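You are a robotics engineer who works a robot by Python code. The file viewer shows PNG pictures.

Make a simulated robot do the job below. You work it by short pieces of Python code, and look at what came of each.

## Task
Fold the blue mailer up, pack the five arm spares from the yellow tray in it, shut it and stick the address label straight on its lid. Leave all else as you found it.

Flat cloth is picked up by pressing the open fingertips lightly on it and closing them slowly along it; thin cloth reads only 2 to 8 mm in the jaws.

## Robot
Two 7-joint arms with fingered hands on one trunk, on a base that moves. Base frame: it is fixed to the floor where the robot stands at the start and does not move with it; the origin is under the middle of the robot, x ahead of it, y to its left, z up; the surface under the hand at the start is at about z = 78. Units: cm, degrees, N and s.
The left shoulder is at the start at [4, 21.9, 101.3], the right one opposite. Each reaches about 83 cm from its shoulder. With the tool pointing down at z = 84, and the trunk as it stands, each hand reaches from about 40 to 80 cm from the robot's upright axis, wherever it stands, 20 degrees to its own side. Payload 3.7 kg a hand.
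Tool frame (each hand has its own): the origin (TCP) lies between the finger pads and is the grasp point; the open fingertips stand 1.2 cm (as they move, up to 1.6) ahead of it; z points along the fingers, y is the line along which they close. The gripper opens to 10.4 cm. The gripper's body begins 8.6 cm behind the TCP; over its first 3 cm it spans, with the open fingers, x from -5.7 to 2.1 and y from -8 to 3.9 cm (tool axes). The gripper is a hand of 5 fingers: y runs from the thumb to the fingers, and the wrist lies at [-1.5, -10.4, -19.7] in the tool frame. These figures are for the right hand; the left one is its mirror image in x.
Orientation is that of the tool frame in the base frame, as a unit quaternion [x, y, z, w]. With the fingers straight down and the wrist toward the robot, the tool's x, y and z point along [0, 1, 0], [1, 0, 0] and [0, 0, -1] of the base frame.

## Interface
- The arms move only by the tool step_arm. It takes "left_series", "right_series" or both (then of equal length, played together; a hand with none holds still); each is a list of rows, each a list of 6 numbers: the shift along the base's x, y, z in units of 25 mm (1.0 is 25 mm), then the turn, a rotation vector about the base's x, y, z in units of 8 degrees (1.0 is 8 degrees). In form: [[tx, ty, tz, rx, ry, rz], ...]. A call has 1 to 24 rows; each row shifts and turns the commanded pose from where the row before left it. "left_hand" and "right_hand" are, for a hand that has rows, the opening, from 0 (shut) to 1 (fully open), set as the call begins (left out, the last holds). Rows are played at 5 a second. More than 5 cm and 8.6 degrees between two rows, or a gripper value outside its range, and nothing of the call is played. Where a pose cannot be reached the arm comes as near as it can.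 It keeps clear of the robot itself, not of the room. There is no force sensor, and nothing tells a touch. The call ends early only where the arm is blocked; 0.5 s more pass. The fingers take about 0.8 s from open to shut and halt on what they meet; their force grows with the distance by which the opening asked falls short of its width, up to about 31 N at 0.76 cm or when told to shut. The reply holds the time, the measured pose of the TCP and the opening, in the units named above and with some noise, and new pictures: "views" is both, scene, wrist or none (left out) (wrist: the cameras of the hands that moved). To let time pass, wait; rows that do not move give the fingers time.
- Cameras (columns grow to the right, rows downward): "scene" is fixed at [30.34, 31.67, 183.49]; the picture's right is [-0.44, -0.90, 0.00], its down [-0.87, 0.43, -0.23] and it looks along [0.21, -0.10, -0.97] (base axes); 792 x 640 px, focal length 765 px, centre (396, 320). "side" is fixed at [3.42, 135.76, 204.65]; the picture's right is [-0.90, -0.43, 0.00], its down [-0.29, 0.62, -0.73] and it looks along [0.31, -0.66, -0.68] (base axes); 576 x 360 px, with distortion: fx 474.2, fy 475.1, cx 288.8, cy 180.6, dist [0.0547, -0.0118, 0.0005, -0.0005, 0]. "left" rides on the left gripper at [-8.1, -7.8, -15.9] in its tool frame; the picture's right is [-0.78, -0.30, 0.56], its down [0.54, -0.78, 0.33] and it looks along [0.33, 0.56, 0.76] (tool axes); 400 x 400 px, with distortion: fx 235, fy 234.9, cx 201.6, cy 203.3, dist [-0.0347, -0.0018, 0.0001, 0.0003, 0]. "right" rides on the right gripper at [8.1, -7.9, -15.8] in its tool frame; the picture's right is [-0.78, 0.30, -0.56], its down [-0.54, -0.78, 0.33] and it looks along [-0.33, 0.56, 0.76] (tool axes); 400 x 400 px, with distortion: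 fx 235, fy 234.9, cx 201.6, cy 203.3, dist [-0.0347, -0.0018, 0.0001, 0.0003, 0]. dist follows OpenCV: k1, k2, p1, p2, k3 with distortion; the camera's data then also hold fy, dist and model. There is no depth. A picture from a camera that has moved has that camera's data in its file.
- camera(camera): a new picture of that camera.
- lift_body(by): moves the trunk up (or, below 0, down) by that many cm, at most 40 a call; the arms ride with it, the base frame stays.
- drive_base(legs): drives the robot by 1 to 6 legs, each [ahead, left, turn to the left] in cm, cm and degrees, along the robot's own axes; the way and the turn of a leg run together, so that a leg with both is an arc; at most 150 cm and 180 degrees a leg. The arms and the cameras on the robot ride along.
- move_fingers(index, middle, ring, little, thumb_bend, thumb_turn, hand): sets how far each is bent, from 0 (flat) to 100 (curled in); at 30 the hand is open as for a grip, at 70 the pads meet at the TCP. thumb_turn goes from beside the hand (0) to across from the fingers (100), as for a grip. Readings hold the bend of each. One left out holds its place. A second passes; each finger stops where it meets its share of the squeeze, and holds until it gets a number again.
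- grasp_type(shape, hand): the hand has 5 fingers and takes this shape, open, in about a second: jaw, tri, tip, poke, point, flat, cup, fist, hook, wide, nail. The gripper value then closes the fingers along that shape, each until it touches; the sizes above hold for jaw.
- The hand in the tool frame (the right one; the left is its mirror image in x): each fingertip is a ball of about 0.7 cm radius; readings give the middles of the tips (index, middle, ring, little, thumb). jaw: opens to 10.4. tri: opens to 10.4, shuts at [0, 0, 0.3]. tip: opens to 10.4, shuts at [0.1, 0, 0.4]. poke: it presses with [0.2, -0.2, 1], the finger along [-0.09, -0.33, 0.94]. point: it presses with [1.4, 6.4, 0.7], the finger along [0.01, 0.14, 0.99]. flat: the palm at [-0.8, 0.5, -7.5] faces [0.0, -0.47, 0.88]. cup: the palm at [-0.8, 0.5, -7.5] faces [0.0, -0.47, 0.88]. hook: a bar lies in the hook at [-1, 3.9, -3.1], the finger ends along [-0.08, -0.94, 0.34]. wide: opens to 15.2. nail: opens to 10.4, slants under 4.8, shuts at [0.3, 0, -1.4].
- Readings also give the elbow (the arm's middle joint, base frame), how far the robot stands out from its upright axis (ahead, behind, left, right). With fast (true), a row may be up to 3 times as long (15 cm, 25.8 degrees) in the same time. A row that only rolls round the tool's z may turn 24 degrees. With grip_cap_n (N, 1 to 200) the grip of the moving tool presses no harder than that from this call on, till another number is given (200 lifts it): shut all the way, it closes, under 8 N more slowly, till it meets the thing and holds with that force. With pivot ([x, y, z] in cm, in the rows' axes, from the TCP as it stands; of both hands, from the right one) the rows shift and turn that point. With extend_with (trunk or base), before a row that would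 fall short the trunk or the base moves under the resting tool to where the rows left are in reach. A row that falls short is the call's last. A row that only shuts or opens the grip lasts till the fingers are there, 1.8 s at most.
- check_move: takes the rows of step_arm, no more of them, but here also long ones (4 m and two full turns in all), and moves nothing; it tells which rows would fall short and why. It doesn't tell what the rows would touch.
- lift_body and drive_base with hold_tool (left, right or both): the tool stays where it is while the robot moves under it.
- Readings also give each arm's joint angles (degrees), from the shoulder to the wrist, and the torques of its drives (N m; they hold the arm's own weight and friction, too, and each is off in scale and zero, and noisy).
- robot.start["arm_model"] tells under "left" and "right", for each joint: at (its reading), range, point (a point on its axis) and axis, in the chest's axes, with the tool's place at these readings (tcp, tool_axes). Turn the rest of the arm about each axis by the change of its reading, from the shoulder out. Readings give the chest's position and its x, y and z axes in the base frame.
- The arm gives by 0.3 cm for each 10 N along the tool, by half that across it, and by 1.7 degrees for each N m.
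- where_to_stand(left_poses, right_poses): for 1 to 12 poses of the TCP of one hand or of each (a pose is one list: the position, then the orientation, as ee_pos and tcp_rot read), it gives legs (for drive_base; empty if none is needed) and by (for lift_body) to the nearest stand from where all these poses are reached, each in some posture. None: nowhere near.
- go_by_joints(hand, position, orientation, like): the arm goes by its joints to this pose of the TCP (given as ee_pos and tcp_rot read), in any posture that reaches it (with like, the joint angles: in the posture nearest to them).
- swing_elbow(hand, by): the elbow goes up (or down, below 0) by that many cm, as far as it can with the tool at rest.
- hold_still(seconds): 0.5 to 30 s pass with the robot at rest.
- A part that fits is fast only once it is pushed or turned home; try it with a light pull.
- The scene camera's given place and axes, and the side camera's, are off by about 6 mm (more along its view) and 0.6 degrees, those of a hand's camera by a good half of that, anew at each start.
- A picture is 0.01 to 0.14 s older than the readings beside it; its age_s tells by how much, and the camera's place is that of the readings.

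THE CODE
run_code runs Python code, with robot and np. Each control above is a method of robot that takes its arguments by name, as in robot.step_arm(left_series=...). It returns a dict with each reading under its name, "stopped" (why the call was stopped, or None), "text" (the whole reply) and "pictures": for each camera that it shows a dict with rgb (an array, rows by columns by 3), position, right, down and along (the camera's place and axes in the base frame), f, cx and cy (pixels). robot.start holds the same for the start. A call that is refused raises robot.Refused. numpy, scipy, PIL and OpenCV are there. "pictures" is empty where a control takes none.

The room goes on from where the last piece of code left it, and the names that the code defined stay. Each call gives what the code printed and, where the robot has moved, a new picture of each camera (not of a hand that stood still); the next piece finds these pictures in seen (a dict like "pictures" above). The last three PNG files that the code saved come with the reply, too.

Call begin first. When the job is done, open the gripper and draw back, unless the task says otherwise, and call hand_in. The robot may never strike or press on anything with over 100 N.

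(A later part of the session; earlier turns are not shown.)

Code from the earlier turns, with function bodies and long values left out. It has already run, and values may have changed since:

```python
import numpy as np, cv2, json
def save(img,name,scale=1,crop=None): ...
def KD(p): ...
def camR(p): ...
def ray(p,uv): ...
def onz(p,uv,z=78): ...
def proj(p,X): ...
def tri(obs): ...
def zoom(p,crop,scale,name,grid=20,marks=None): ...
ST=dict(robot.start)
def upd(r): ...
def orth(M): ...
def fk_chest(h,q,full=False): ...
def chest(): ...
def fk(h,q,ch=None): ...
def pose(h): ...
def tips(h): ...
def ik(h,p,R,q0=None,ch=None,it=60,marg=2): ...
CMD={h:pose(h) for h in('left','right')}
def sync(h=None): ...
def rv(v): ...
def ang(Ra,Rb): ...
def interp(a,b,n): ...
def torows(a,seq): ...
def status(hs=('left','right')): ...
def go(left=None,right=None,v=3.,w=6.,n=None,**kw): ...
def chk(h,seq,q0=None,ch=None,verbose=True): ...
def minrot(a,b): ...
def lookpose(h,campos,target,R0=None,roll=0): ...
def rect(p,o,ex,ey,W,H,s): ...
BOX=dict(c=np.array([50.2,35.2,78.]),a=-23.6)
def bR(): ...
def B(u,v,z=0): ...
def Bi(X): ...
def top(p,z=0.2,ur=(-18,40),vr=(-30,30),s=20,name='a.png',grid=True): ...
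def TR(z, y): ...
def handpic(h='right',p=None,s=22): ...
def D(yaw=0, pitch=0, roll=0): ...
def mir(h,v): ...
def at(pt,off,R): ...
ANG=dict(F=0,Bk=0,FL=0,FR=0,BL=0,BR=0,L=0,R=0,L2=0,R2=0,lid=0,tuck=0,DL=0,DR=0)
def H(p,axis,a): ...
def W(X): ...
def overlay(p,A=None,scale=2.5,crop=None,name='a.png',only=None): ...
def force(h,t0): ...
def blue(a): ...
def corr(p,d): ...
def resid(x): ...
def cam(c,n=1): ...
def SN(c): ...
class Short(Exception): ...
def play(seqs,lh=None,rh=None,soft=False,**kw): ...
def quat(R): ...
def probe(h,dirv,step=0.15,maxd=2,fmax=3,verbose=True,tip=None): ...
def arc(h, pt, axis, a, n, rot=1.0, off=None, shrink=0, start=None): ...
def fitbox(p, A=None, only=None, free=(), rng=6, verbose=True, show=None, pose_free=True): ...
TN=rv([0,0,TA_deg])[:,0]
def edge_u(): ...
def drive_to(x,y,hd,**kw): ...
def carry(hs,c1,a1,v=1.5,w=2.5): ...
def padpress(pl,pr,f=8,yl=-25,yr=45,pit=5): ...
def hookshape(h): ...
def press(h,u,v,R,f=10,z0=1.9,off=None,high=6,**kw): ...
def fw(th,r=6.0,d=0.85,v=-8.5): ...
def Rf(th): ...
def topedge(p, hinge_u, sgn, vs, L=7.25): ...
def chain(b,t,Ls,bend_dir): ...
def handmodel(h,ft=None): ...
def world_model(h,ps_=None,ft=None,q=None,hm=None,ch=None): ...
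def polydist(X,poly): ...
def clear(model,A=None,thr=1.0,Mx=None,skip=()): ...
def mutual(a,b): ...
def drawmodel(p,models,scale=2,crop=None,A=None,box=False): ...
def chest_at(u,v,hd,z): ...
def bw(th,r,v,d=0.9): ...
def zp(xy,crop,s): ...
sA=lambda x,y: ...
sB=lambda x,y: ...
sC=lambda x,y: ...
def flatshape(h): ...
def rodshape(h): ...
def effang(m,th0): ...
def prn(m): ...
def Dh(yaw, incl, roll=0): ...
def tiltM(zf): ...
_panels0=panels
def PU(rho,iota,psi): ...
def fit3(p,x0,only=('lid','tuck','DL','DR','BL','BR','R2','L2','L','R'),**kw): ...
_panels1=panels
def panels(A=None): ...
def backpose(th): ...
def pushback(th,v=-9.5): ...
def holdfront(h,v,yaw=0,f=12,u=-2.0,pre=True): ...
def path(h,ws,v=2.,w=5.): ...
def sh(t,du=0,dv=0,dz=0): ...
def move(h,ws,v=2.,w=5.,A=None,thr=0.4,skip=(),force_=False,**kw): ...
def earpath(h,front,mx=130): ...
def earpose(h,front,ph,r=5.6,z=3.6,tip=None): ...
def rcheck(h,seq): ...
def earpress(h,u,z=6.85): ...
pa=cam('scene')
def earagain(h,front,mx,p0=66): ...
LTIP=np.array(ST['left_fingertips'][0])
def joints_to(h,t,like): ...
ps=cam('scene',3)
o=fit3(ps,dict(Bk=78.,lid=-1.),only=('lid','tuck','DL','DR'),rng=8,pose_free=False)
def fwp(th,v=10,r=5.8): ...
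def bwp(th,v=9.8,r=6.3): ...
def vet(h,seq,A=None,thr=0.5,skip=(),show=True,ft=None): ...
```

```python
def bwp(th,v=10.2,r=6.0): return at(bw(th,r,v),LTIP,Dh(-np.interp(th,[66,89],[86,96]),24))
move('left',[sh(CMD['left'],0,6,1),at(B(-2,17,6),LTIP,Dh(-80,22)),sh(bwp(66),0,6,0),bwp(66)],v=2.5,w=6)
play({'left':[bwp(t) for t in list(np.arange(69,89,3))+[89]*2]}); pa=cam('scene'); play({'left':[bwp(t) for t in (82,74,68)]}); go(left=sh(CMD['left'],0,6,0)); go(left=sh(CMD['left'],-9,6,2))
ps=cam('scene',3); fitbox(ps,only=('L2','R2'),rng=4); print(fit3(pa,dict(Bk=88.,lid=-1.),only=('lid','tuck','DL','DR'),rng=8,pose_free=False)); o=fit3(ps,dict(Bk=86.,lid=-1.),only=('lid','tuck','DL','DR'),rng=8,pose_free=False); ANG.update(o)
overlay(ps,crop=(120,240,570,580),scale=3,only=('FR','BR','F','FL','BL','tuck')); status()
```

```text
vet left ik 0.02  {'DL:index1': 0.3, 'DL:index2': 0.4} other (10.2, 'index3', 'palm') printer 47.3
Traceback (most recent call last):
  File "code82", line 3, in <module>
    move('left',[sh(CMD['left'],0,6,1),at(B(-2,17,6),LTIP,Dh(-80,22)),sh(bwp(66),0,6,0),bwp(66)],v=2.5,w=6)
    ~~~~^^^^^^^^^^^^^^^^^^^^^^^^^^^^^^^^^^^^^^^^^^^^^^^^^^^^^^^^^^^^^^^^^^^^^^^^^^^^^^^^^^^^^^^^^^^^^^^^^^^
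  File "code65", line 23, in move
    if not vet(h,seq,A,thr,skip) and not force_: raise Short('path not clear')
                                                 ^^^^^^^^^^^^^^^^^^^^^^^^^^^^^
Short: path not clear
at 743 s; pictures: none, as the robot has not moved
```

```python
def bwp(th,v=10.2,r=5.0): return at(bw(th,r,v),LTIP,Dh(-np.interp(th,[66,89],[86,96]),24))
move('left',[sh(CMD['left'],0,6,1),at(B(-2,17,5),LTIP,Dh(-80,24)),sh(bwp(64),0,6,0),bwp(64)],v=2.5,w=6)
play({'left':[bwp(t) for t in list(np.arange(67,89,3))+[89]*2]}); pa=cam('scene'); play({'left':[bwp(t) for t in (82,74,68)]}); go(left=sh(CMD['left'],0,6,0)); go(left=sh(CMD['left'],-9,6,1))
ps=cam('scene',3); fitbox(ps,only=('L2','R2'),rng=4); print(fit3(pa,dict(Bk=88.,lid=-1.),only=('lid','tuck','DL','DR'),rng=8,pose_free=False)); o=fit3(ps,dict(Bk=86.,lid=-1.),only=('lid','tuck','DL','DR'),rng=8,pose_free=False); ANG.update(o)
overlay(ps,crop=(120,240,570,580),scale=3,only=('FR','BR','F','FL','BL','tuck')); status()
```

```text
vet left ik 0.02  {} other (10.2, 'index3', 'palm') printer 47.4
BOX [40.64 35.11 78.  ] -8.01 n 70 med 0.27 {}
BOX [40.64 35.25 78.  ] -8.01 n 75 med 0.48 {'Bk': 89.5, 'lid': -1.8}
{'Bk': 89.5, 'lid': -1.8}
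BOX [40.64 35.25 78.  ] -8.01 n 83 med 0.39 {'Bk': 90.2, 'lid': -10.1}
left p [47.18 65.34 77.94] err [-0.13  0.13 -0.22] 0.5deg w 5.03 q [ 54  68 -67  83 135 -60 -84]
right p [32.74 36.38 79.58] err [0.23 0.18 0.67] 1.7deg w 9.78 q [ 69  33 -86 122  40 -77  65]
at 758 s; pictures: scene, left, side, a.png
```

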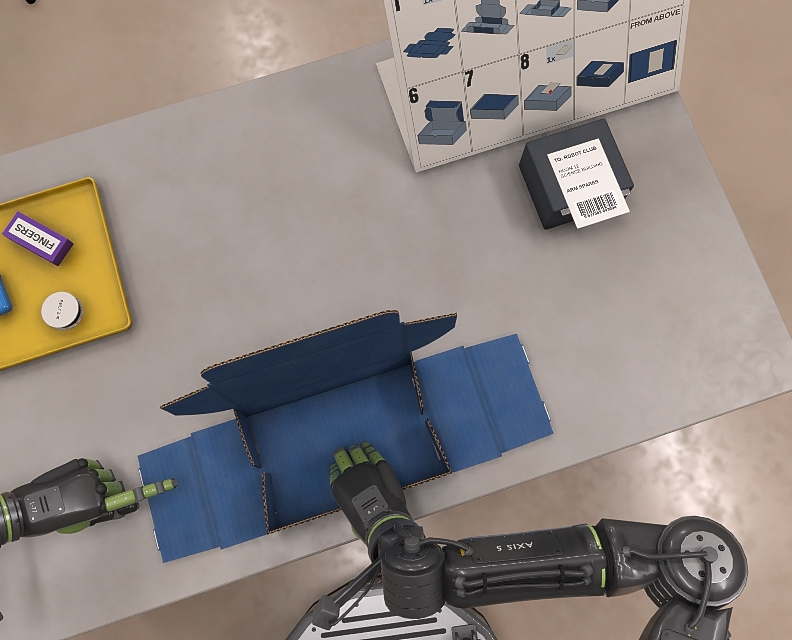

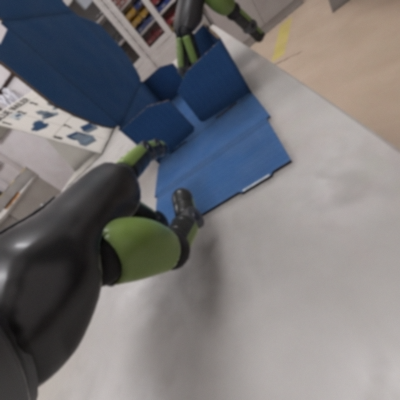

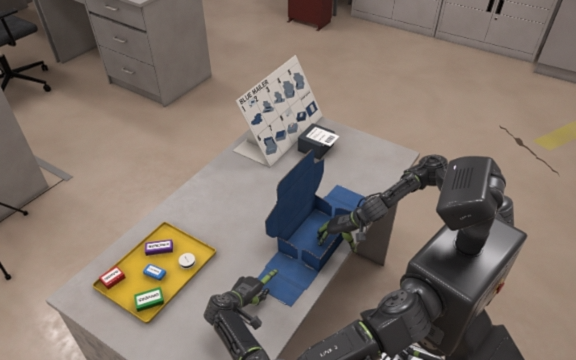

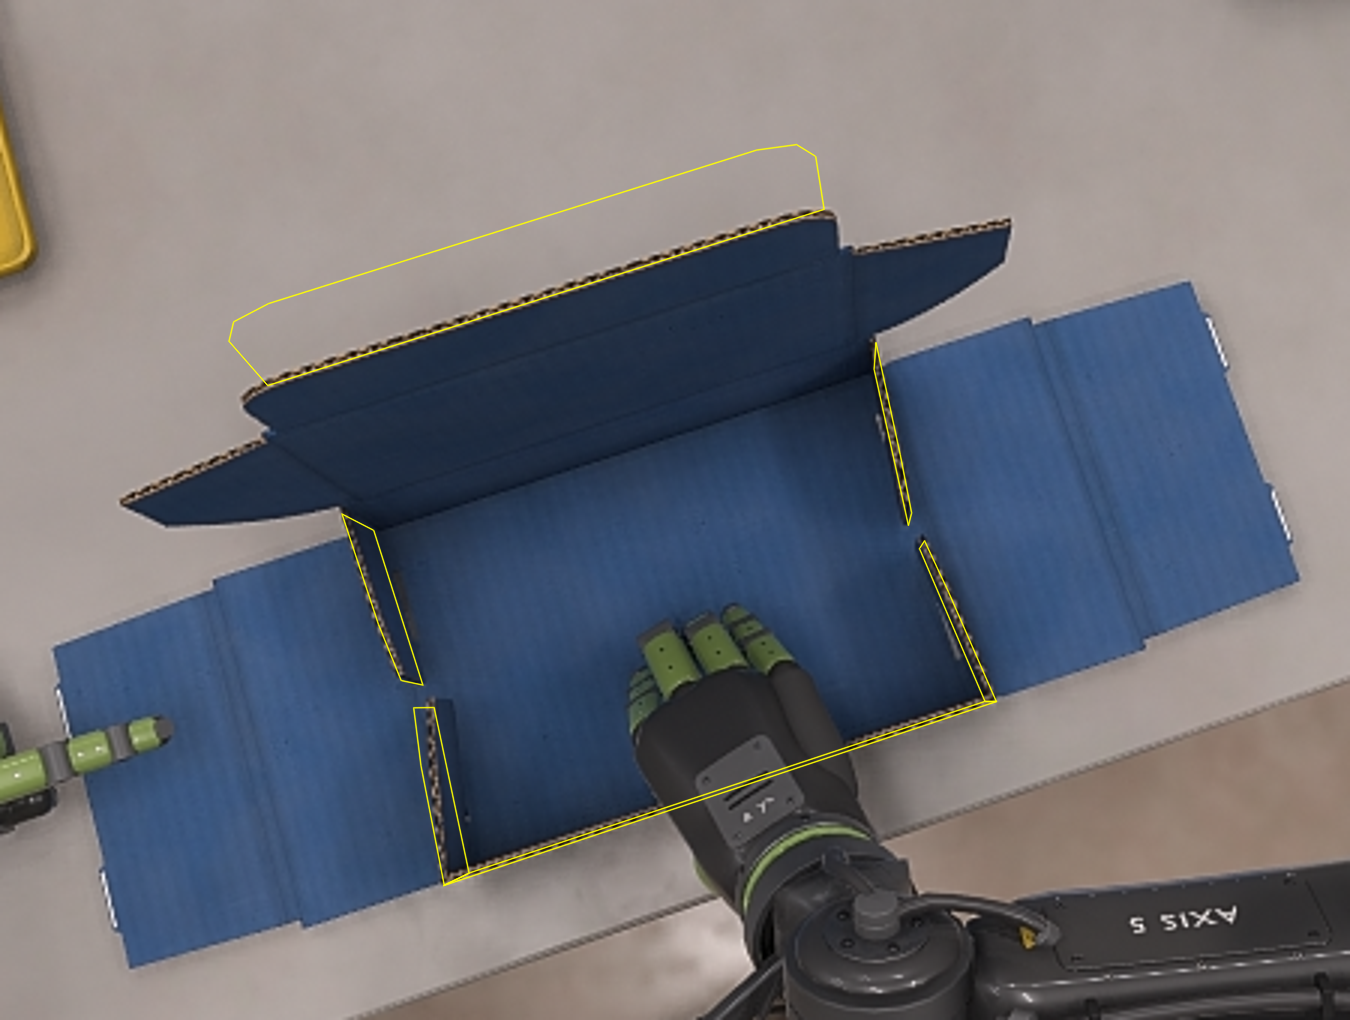

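```python
ANG.update(Bk=89,lid=-1.8,FL=101,BL=93,FR=95,BR=97)
go(left=sh(CMD['left'],0,4,10))
go(right=(CMD['right'][0]+[0,0,1.6],None),n=2); go(right=(B(-7.95,-0.3,2.1),D(6)),v=1,w=3); go(right=(None,None),rh=0.16,n=5); print(ST['right_grip_width'],Bi(tips('right')))
print('edge',edge_u()); d=-TN*(-3.9-edge_u()+0.7); x,y,hd=ST['robot x, y, heading']; c0=chest()[0]
drive_to(x+d[0],y+d[1],hd); dd=chest()[0]-c0; BOX['c']=BOX['c']+[dd[0]+0.7,dd[1],0]
ps=cam('scene',2); fitbox(ps,only=('L2','R2','L','R'),rng=10); print('edge',edge_u())
overlay(ps,crop=(120,280,620,640),scale=2.6)
```

```text
1.61 [[-6.52  0.38  1.71]
 [-6.29 -1.24  1.65]
 [-6.   -2.8   2.12]
 [-5.69 -4.45  3.3 ]
 [-9.47 -0.56  1.82]]
edge -12.273789851000682
stand [-14.82, 52.55, -18.4] None
BOX [32.4  36.41 78.  ] -6.36 n 120 med 0.47 {}
edge -3.9582954221733324
at 772 s; pictures: scene, right, left, side, a.png
```

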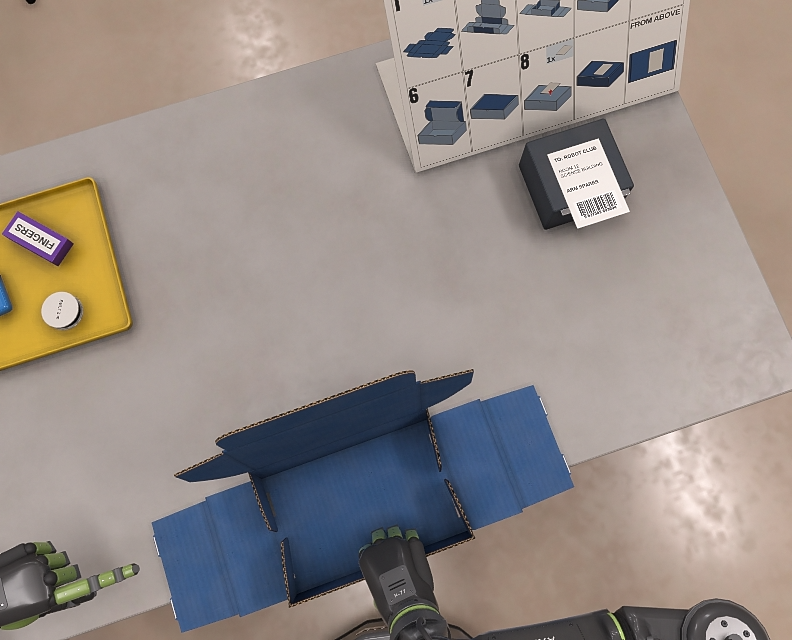

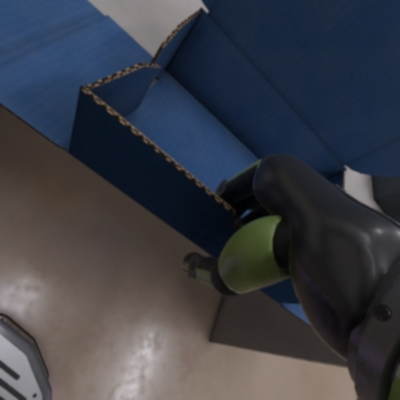

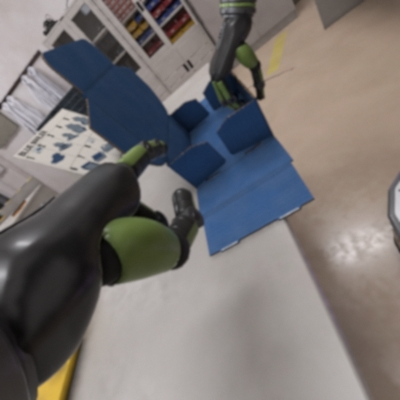

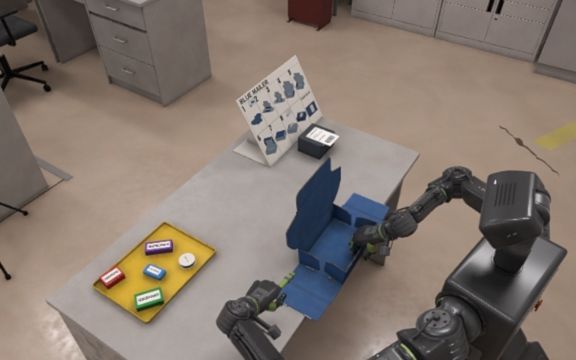

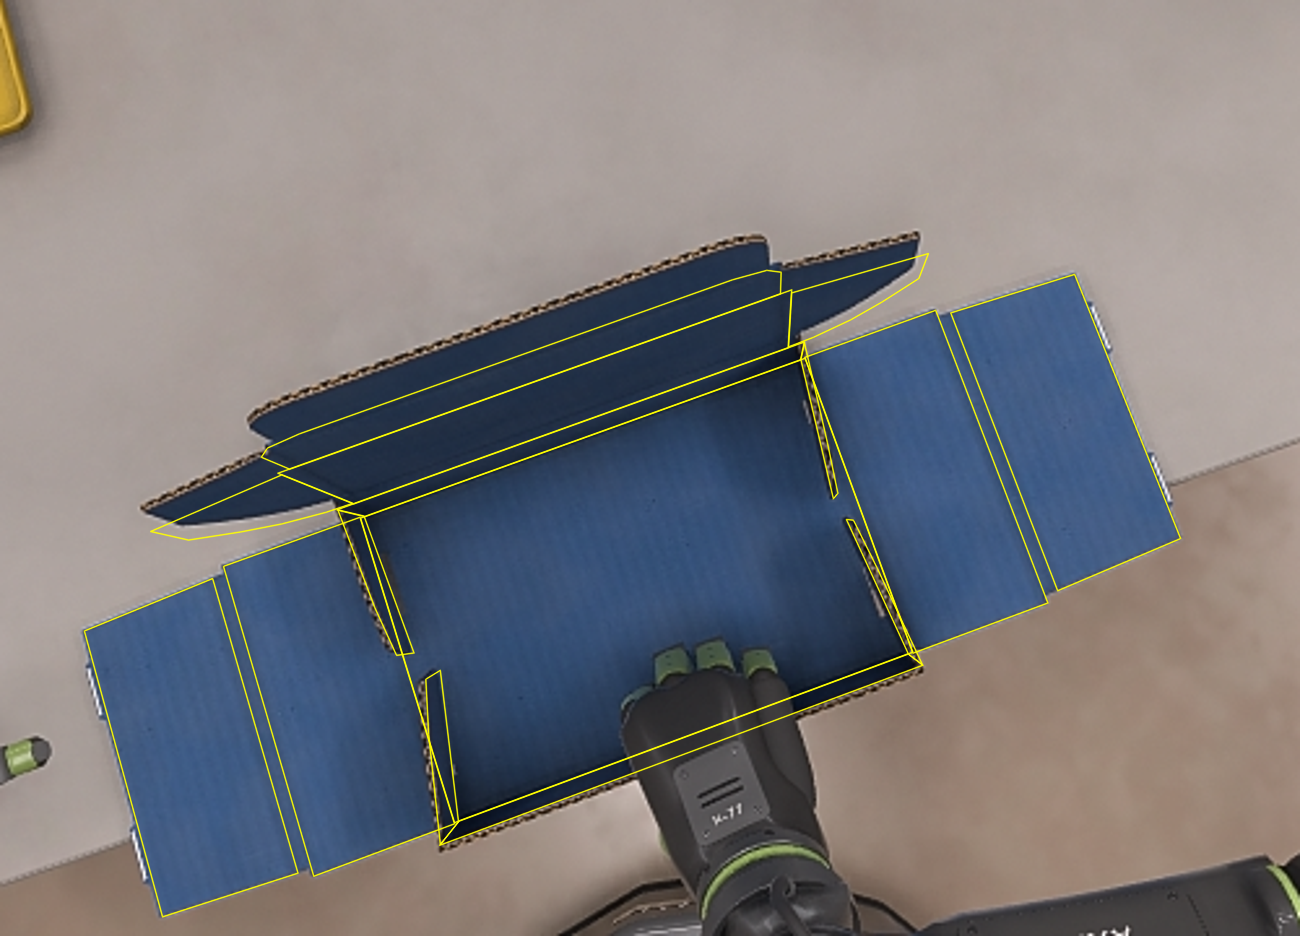

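```python
ANG.update(Bk=86.5,lid=-2,F=86.5,FL=98)
go(right=(None,None),rh=1,n=5); holdfront('right',-0.5,12,u=-1.9,pre=False,f=12)
hookshape('left'); LTH=np.array(ST['left_fingertips'][4])
ps=cam('scene',2); fitbox(ps,only=('L2','R2','L','R'),rng=5)
def sidept(s,th,dl,sd,u,d=0.9):
    # point d off the outer face of the inner panel, sd from its crease; th wall angle, dl bend of the double crease
    t,m,a=np.radians([th,th+dl/2,th+dl]); v=12.3+7.4*np.cos(t)+0.7*np.cos(m)+sd*np.cos(a)+d*np.sin(a); z=0.2+7.4*np.sin(t)+0.7*np.sin(m)+sd*np.sin(a)-d*np.cos(a)
    return B(u,s*v,z)
def hookpose(h,th,dl=None,sd=5.4,tip=None):
    s=1 if h=='left' else -1; dl=np.interp(th,[0,28],[0,22]) if dl is None else dl
    return at(sidept(s,th,dl,sd,np.interp(th,[5,45],[-6.4,-3.5])),np.array(ST[h+'_fingertips'][4]) if tip is None else tip,D(-s*80,np.interp(th,[10,70],[25,38])))
h0=hookpose('left',-3); ws=[sh(h0,0,4.5,6),sh(h0,0,4.5,0),h0]; sq=path('left',ws); vet('left',sq)
mo=world_model('right',q=ST['right_joint angles']); q=chk('left',sq)[0]
for th in (0,10,20,40,60,80,90):
    t=hookpose('left',th); q,e=ik('left',*t,q); m=world_model('left',t,q=q); print(th,'%.2f'%e,q.round(),clear(m,dict(L=th,L2=np.interp(th,[0,28],[0,22])),1.0),mutual(m,mo))
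```

```text
hold right True [1.09 1.03 1.44] [-1.9  -0.5  -0.05]
left [95.0, 93.0, 95.0, 96.0, 39.0, 100.0] [[-0.53, -1.15, -4.95], [0.88, -0.4, -4.77], [2.52, -0.62, -5.55], [3.62, -0.84, -6.2], [-0.04, -3.17, -1.43]]
BOX [32.46 36.43 78.  ] -6.35 n 122 med 0.39 {}
vet left ik 0.00  {'L2:thumb2': -0.3, 'L2:thumb3': 0.1} other (19.0, 'middle1', 'index2') printer 65.0
left max err 0.00 q [ 47.  74. -75. 110. 140. -28. -83.]
0 0.01 [ 47.  75. -75. 110. 139. -29. -82.] {'L2:thumb2': -0.6, 'L2:thumb3': -0.5} (19.0, 'middle1', 'index1')
10 0.00 [ 52.  77. -75. 113. 136. -30. -75.] {'L2:thumb2': -0.2, 'L2:thumb3': -0.1} (18.8, 'palm', 'camera')
20 0.00 [ 55.  77. -74. 114. 137. -32. -72.] {'L2:thumb3': -0.1, 'L2:thumb2': 0.4} (17.9, 'index1', 'camera')
40 0.00 [ 60.  74. -72. 114. 137. -31. -65.] {'L2:thumb3': -0.0} (15.8, 'index1', 'camera')
60 0.00 [ 63.  70. -72. 115. 135. -28. -61.] {'L2:thumb3': -0.0, 'L2:index2': 0.9} (13.5, 'index1', 'camera')
80 0.01 [ 68.  63. -76. 115. 128. -22. -52.] {'L2:thumb3': 0.0} (11.0, 'index1', 'palm')
90 0.00 [ 71.  60. -80. 115. 123. -19. -46.] {'L2:thumb3': 0.0} (9.3, 'index1', 'palm')
at 791 s; pictures: scene, right, left, side
```

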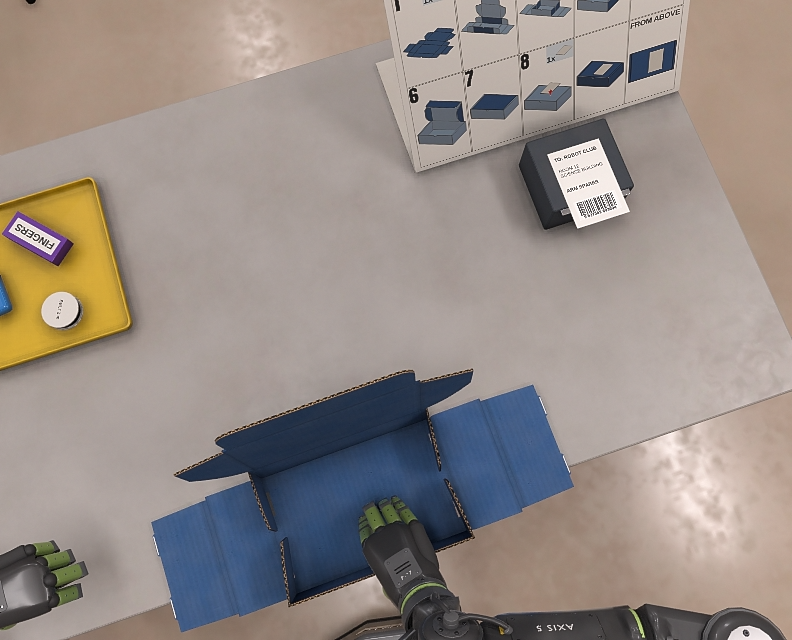

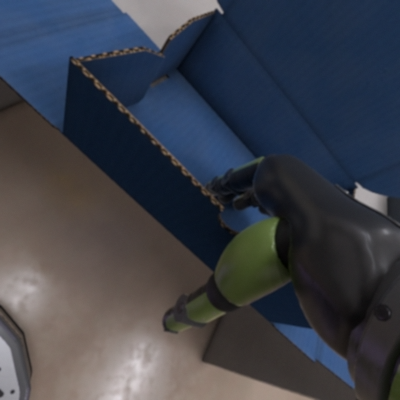

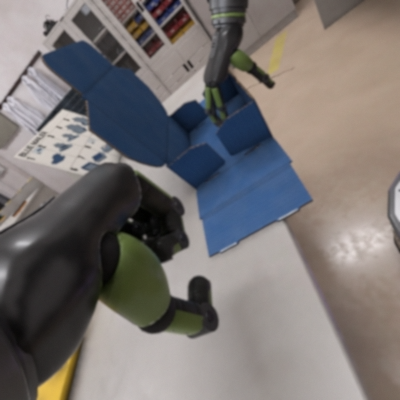

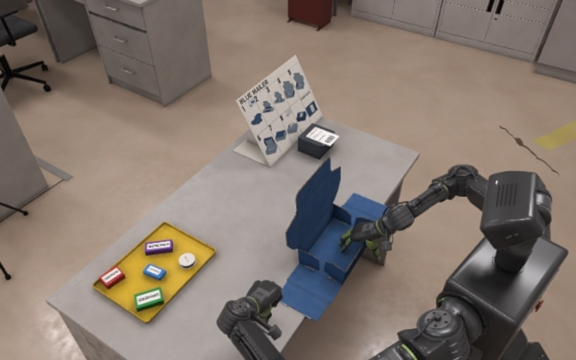

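```python
def hookpose(h,th,dl=None,sd=None,tip=None):
    s=1 if h=='left' else -1; dl=np.interp(th,[0,28],[0,22]) if dl is None else dl; sd=np.interp(th,[0,40],[5.7,5.3]) if sd is None else sd
    return at(sidept(s,th,dl,sd,-6.1),np.array(ST[h+'_fingertips'][4]) if tip is None else tip,D(-s*80,np.interp(th,[10,70],[25,38])))
h0=hookpose('left',-3); play({'left':path('left',[sh(h0,0,4.5,6),sh(h0,0,4.5,0)])}); go(left=h0,v=1); pa=cam('left')
play({'left':[hookpose('left',t,tip=LTH) for t in np.arange(0,46,3)]}); status()
pl=cam('left'); ps=cam('scene')
save(np.hstack([pa['rgb'],overlay(pl,dict(L=45,L2=22),scale=1,name=None,only=('L','L2'))]),'a.png',2)
```

```text
left p [28.99 54.43 89.13] err [0.03 0.06 0.09] 0.2deg w 2.52 q [ 56  76 -69 120 133 -28 -62]
right p [24.93 35.84 79.55] err [ 0.34 -0.    0.94] 2.3deg w 9.75 q [ 68  34 -84 120  39 -76  64]
at 802 s; pictures: scene, left, side, a.png
```

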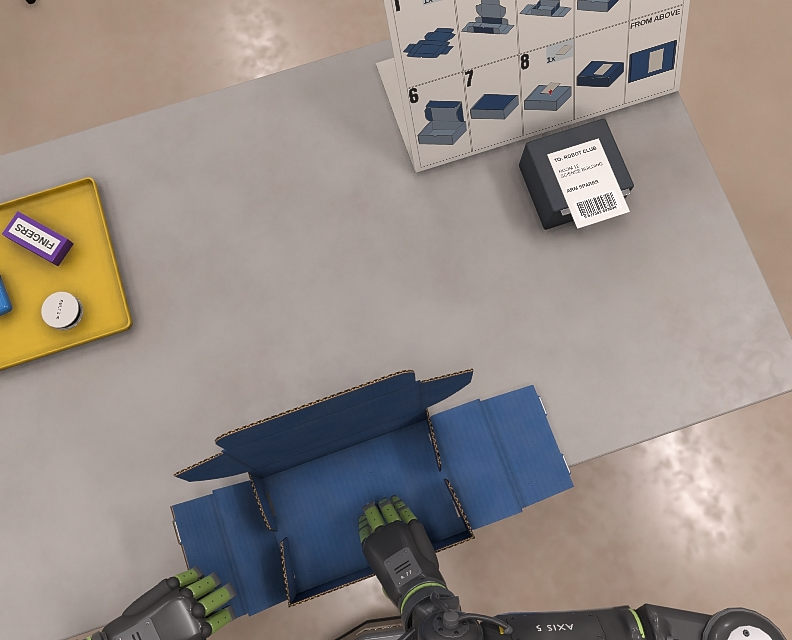

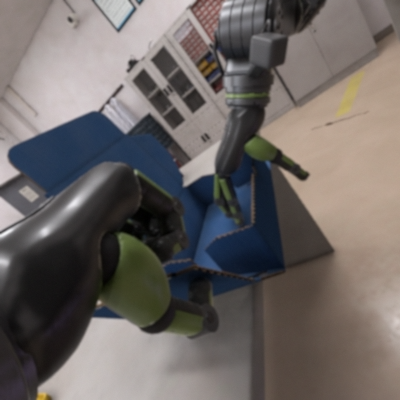

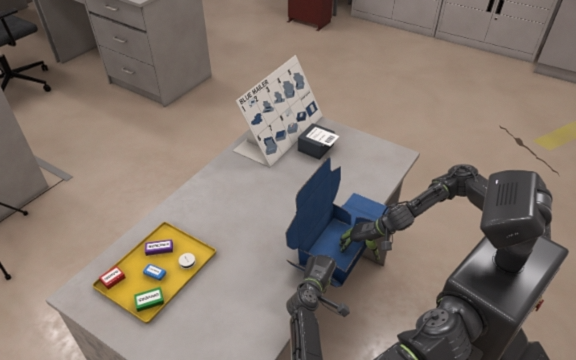

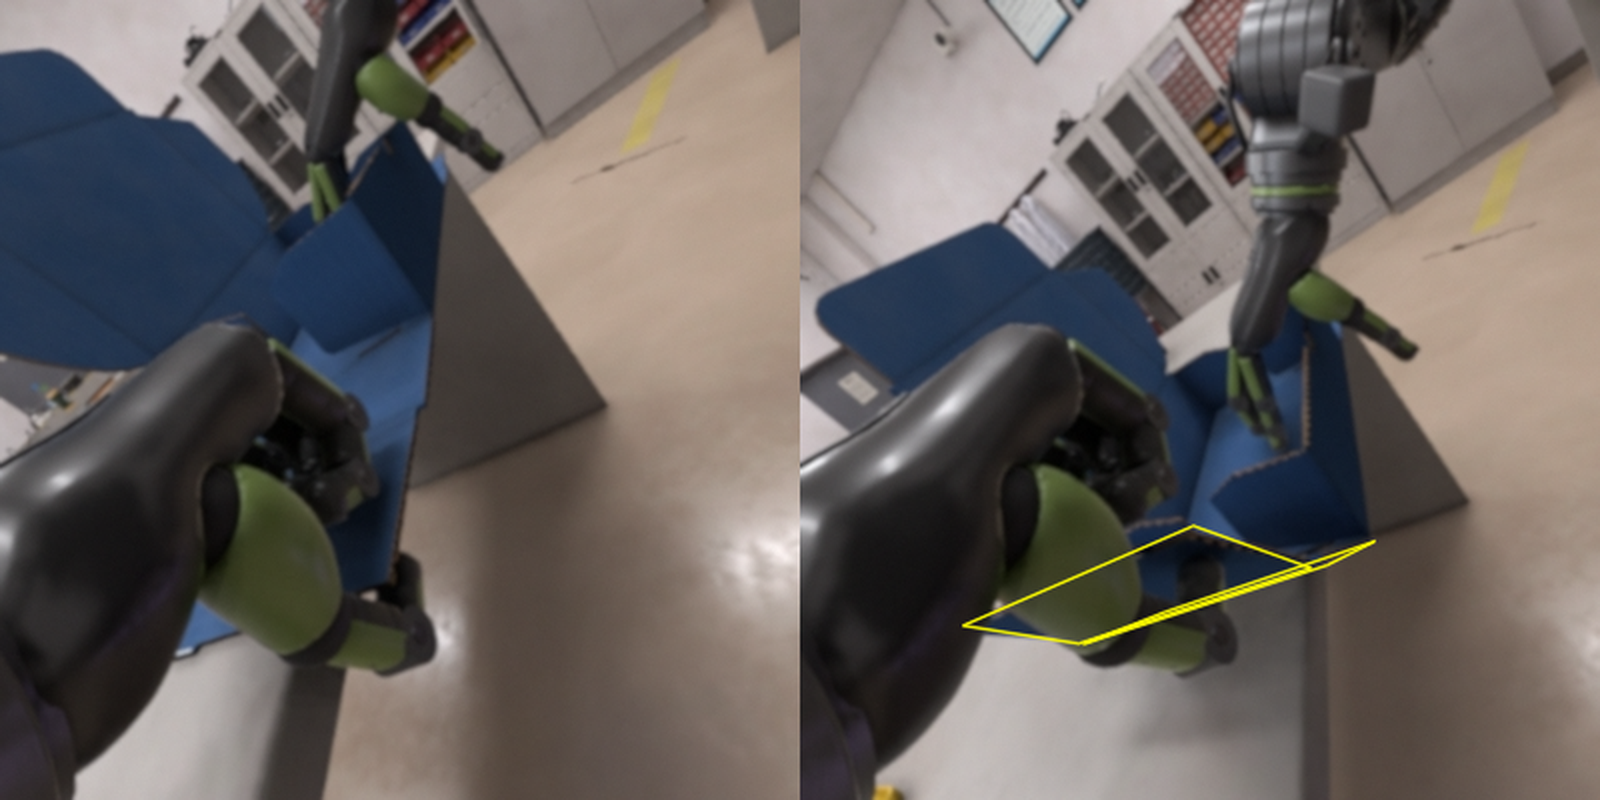

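```python
t0=np.array(ST['left_joint torques'])
for a,b in((48,66),(69,81),(84,90)):
    play({'left':[hookpose('left',t,tip=LTH) for t in np.arange(a,b+1,3)]}); print(b,force('left',t0)@bR(),Bi(tips('left')[4])-Bi(sidept(1,b,22,5.3,-6.1)))
pl=cam('left'); ps=cam('scene',2); fitbox(ps,only=('R2','R'),rng=4,pose_free=False)
overlay(pl,dict(L=90,L2=22),scale=2.2,name='a.png',only=('L','L2')); overlay(ps,dict(L=90,L2=22),scale=4.5,crop=(150,420,400,640),name='b.png',only=('L','L2'))
```

```text
66 [-1.84  3.94 -0.13] [-0.09 -0.08  0.1 ]
81 [-3.15  8.54  0.09] [-0.06  0.07  0.2 ]
90 [-4.59 10.07  1.44] [-0.03  0.05  0.34]
BOX [32.46 36.36 78.  ] -6.35 n 63 med 0.50 {}
at 810 s; pictures: scene, left, side, a.png, b.png
```

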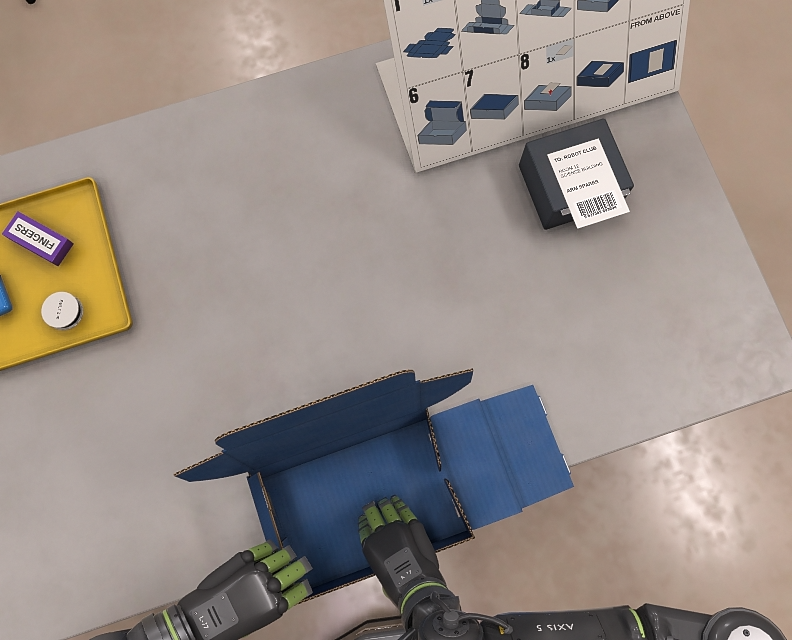

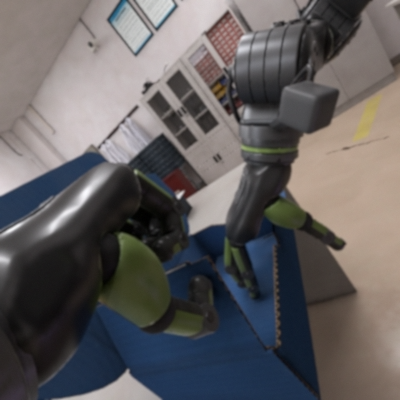

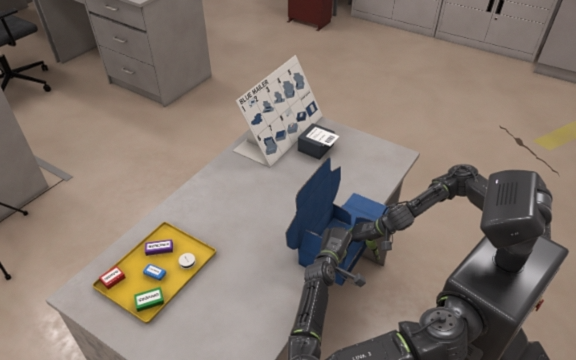

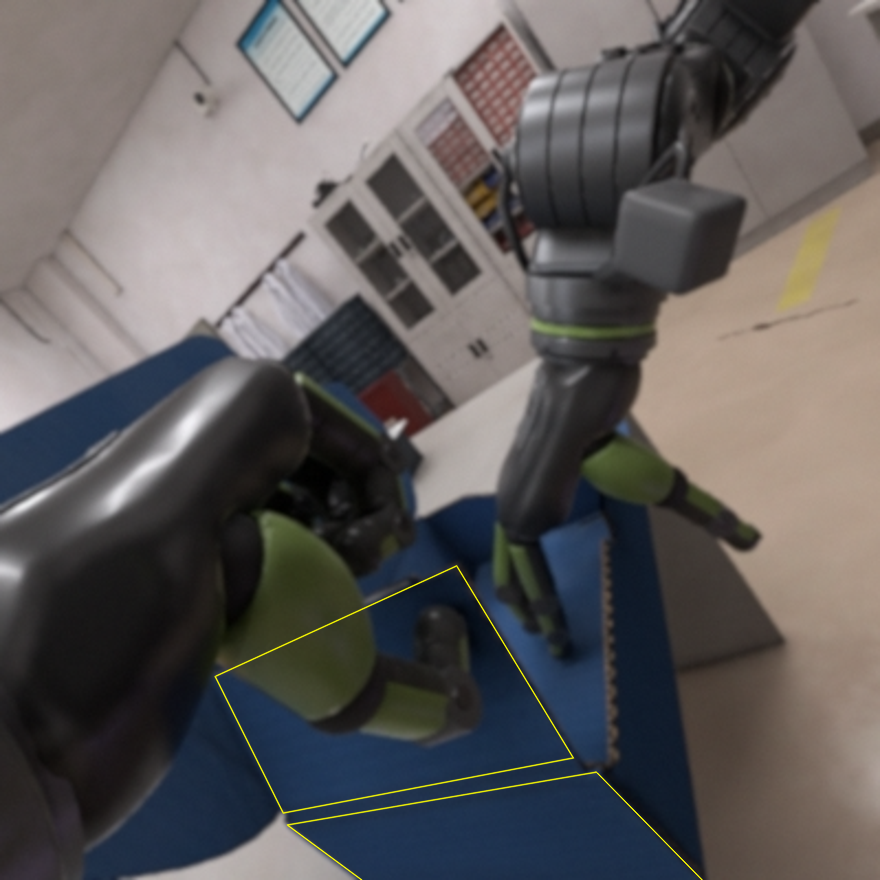

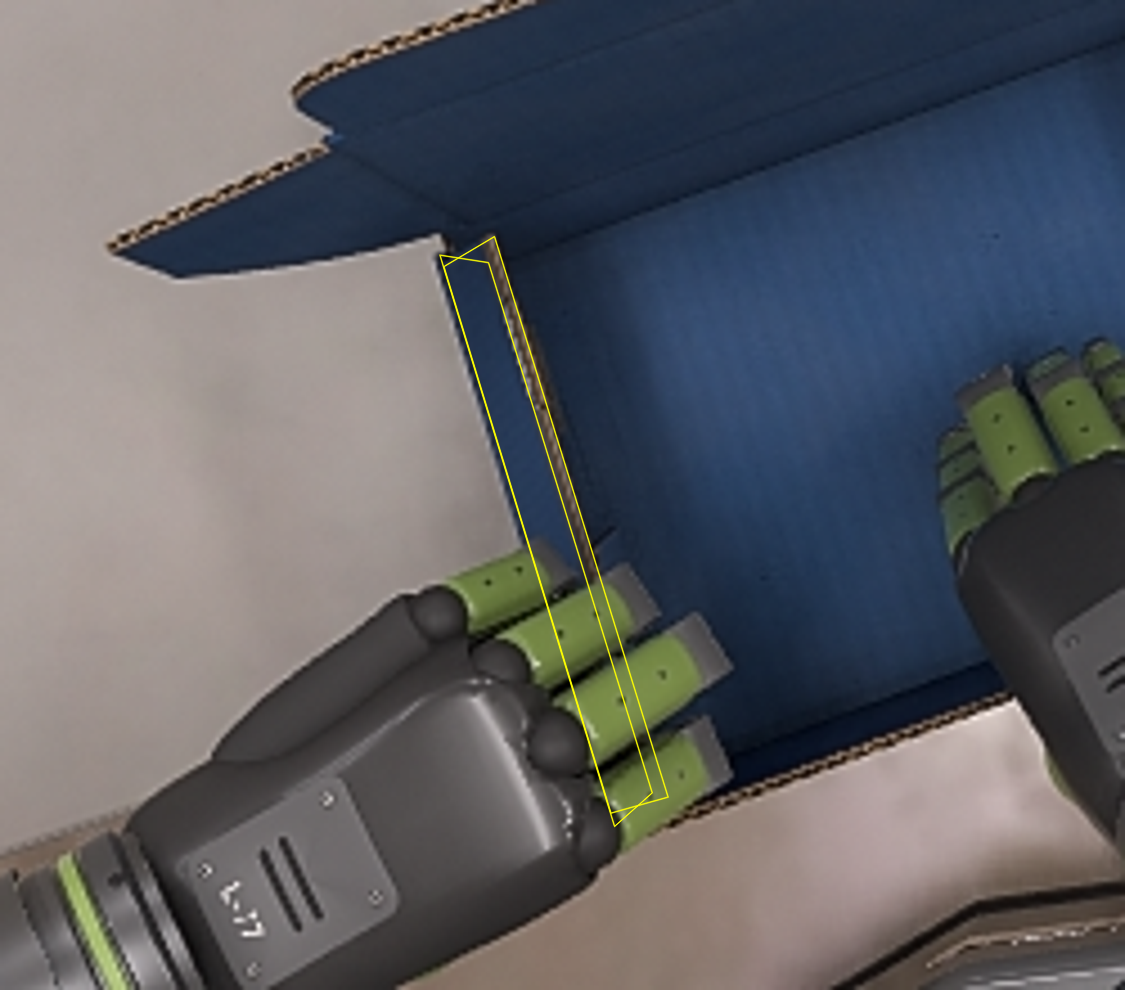

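```python
import inspect
status()
p=cam('scene',1); zoom(p,(150,100,650,600),2,'s.png')
p=cam('left',1); zoom(p,(0,0,400,400),2,'l.png')
p=cam('right',1); zoom(p,(0,0,400,400),2,'r.png')
```

```text
left p [27.84 44.73 92.68] err [-0.03  0.05  0.32] 0.4deg w 2.52 q [ 74  62 -85 121 115 -15 -37]
right p [24.9  35.85 79.56] err [0.31 0.01 0.95] 2.1deg w 9.77 q [ 68  34 -84 120  39 -76  63]
at 813 s; pictures: s.png, l.png, r.png
```

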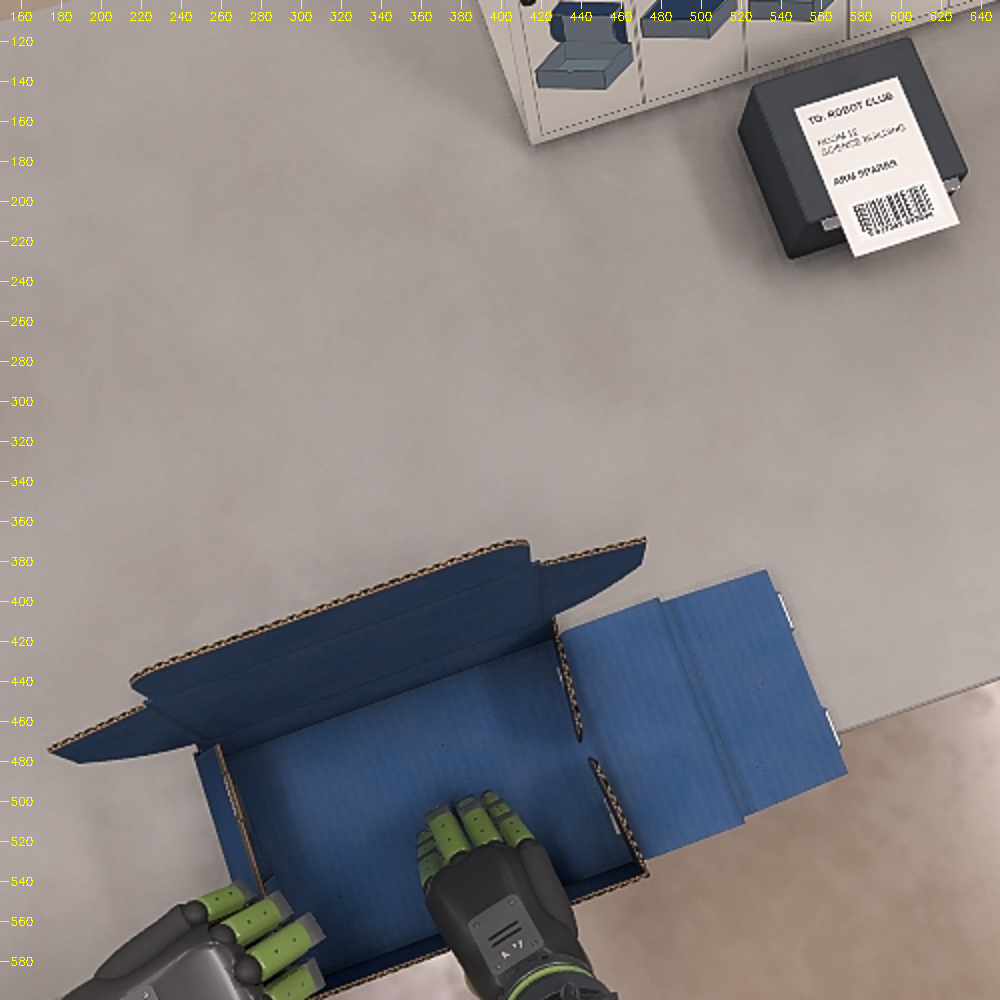

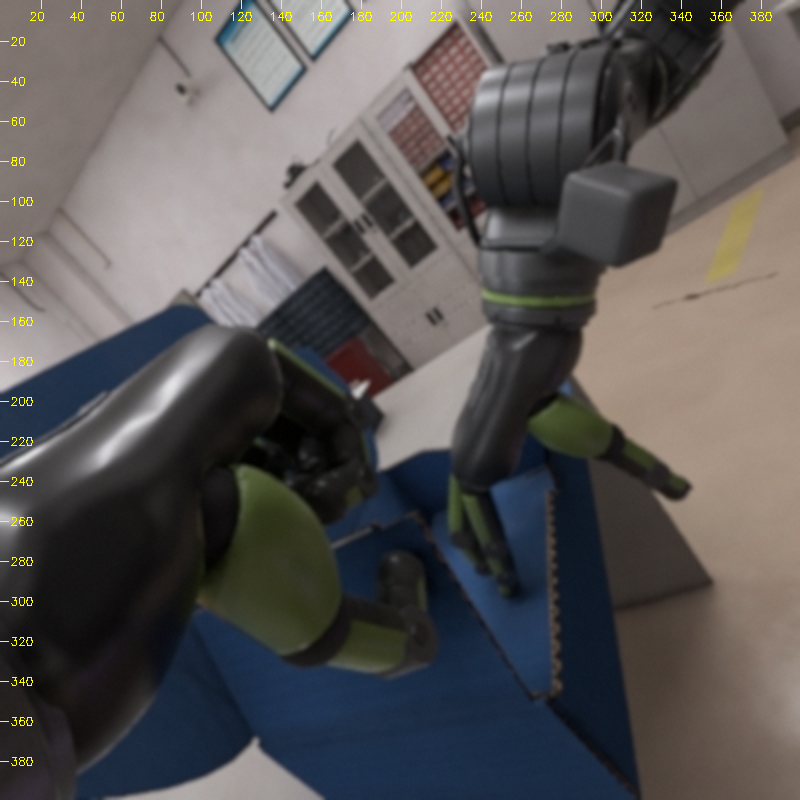

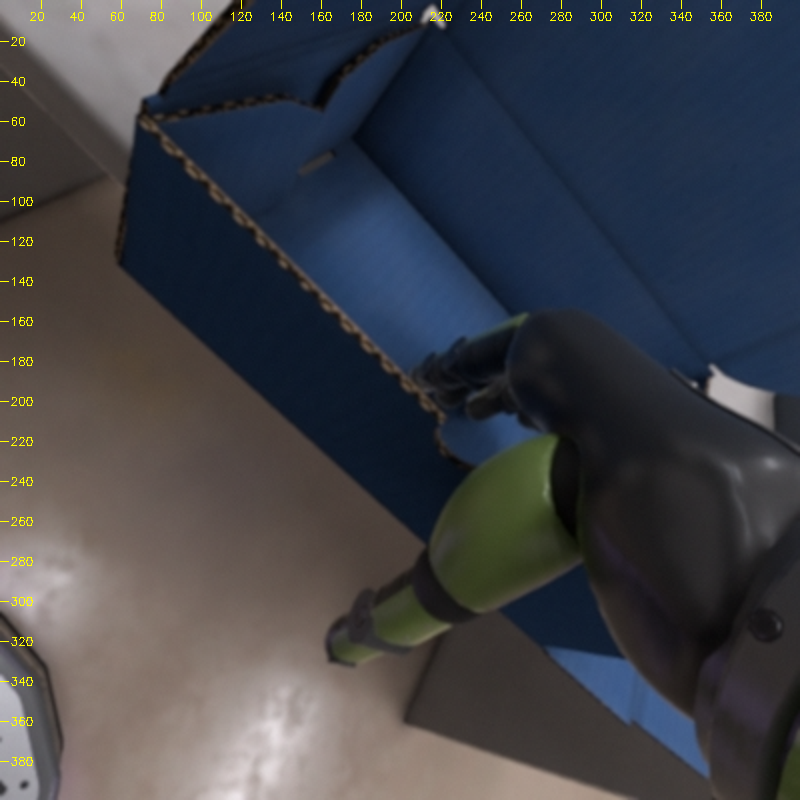

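```python
print(ANG)
print(Bi(tips('left')),Bi(tips('right')))
print([k for k in ST])
```

```text
{'F': 86.5, 'Bk': 86.5, 'FL': 98, 'FR': 95, 'BL': 93, 'BR': 97, 'L': 0, 'R': 0, 'L2': 0, 'R2': 0, 'lid': -2, 'tuck': 0, 'DL': 0, 'DR': 0, 'tilt': 0, 'lift': 0, 'roll': 0}
[[-6.71 11.59 17.9 ]
 [-5.2  11.13 18.22]
 [-3.7  12.06 18.7 ]
 [-2.71 12.81 19.08]
 [-6.14 11.13 13.88]] [[ -2.05   0.43   1.12]
 [ -1.47  -1.24   1.12]
 [ -0.94  -2.91   1.46]
 [ -0.95  -4.31   3.35]
 [-13.33  -2.59   1.58]]
['stopped', 'text', 't', 'left_ee_pos', 'left_tcp_rot', 'left_grip_width', 'left_shape', 'left_bend', 'left_fingertips', 'left_joint angles', 'left_joint torques', 'left_elbow', 'right_ee_pos', 'right_tcp_rot', 'right_grip_width', 'right_shape', 'right_bend', 'right_fingertips', 'right_joint angles', 'right_joint torques', 'right_elbow', 'trunk travel left (down, up)', 'robot x, y, heading', 'stands out', 'chest position', 'chest axes', 'pictures', 'arm_model', "left joints allow a turn about the tool's z of", "right joints allow a turn about the tool's z of", 'left hand out of reach, approached as far as the arm can', 'right hand out of reach, approached as far as the arm can']
at 813 s; pictures: none, as the robot has not moved
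```

```python
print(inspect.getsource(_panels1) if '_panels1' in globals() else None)
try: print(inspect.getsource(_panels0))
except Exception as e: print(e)
for dl in (22,40,60,80,100,115):
    for pit in (38,25):
        t=at(sidept(1,90,dl,5.2,-5.8),np.array(ST['left_fingertips'][4]),D(-80,pit))
        print(dl,pit,Bi(t[0]).round(1),end=' '); vet('left',[t],dict(L=90,L2=dl),0.5)
```

```text
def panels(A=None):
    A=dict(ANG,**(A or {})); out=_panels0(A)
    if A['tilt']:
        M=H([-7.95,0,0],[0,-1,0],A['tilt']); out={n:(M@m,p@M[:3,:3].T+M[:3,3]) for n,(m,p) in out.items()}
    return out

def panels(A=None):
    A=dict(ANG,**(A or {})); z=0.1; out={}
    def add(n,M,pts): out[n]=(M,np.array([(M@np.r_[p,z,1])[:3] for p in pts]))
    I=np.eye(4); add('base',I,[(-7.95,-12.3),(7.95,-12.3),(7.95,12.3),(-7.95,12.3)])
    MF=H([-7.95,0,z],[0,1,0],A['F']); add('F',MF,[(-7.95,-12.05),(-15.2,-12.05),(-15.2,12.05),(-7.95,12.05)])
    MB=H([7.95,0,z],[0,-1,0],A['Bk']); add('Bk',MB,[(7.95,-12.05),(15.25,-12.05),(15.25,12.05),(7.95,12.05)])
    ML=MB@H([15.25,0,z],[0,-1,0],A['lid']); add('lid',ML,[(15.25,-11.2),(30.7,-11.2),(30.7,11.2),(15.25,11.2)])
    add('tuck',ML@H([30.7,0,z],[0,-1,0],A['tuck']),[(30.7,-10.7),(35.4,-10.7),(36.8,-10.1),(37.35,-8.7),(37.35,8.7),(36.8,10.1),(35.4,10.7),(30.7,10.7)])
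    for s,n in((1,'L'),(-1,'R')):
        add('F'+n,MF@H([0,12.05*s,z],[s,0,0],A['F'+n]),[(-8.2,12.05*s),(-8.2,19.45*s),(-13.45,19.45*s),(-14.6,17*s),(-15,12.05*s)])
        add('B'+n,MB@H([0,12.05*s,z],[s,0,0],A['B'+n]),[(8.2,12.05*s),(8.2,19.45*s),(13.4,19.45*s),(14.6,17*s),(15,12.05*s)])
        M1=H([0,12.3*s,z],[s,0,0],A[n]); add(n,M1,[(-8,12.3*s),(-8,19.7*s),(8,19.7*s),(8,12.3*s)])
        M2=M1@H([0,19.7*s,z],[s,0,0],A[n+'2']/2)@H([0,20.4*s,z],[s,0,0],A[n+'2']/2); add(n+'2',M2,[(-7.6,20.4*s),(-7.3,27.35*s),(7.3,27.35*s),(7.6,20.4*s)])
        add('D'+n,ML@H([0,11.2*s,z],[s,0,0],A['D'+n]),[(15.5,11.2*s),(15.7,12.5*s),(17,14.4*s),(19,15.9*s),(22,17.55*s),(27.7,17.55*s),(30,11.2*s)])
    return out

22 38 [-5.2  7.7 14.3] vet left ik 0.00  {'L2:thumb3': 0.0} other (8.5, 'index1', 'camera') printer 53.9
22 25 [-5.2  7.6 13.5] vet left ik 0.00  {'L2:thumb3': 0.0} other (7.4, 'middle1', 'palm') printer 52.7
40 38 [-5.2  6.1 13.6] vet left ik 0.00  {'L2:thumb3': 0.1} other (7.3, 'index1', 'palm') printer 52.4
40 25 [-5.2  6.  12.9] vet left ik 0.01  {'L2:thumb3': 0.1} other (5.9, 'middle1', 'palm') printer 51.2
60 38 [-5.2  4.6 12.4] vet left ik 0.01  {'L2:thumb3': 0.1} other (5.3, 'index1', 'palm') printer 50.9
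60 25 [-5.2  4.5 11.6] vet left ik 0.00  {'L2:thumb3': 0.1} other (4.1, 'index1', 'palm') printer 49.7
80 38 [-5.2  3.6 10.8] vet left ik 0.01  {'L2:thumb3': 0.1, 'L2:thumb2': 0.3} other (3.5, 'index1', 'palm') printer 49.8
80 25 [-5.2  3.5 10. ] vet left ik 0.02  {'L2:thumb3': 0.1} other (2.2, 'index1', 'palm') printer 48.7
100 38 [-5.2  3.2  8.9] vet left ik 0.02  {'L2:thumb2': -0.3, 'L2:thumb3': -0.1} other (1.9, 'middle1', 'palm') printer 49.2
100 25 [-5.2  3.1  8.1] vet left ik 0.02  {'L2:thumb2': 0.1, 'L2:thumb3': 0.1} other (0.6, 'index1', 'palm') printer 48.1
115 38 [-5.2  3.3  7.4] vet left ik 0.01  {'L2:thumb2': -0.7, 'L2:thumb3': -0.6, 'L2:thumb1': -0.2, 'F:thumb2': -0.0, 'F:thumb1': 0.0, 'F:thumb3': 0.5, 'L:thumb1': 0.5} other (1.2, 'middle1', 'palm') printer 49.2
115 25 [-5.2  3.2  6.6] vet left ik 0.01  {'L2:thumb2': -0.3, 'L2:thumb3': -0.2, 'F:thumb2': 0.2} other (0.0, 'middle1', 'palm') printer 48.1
at 813 s; pictures: none, as the robot has not moved
```

```python
t0=np.array(ST['left_joint torques']); THL=np.array(ST['left_fingertips'][4])
def precr(h,dl,tip,th=90,sd=5.2,u=-5.8,pit=37): 
    s=1 if h=='left' else -1
    return at(sidept(s,th,dl,sd,u),tip,D(-s*80,pit))
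for a,b in ((22,52),(52,86)):
    play({'left':[precr('left',d,THL) for d in np.linspace(a,b,7)[1:]]})
    print(b,Bi(tips('left')[4]),force('left',t0)@bR(),ST['left_bend']); status()
ANG.update(L=90,L2=86)
p=cam('scene',1); overlay(p,None,3,(170,360,500,620),'s.png')
p=cam('right',1); overlay(p,None,2,None,'r.png')
p=cam('left',1); overlay(p,None,2,None,'l.png')
```

```text
52 [-5.83  8.5  12.22] [ 0.17  2.74 -1.2 ] [95.0, 93.0, 95.0, 96.0, 38.0, 100.0]
left p [27.86 42.08 91.  ] err [-0.03  0.06  0.09] 0.3deg w 2.51 q [ 78  57 -92 119 106 -10 -29]
right p [24.93 35.87 79.57] err [0.34 0.03 0.96] 2.2deg w 9.77 q [ 68  34 -84 120  39 -76  63]
86 [-5.89  6.76  9.65] [-0.63  5.21  1.27] [95.0, 93.0, 95.0, 96.0, 38.0, 100.0]
left p [27.6  40.35 88.41] err [-0.09  0.07  0.27] 0.2deg w 2.51 q [  83   52 -101  117  105   -3  -28]
right p [24.88 35.84 79.54] err [ 0.29 -0.    0.93] 2.1deg w 9.77 q [ 69  34 -84 120  40 -76  63]
at 821 s; pictures: scene, left, side, s.png, r.png, l.png
```

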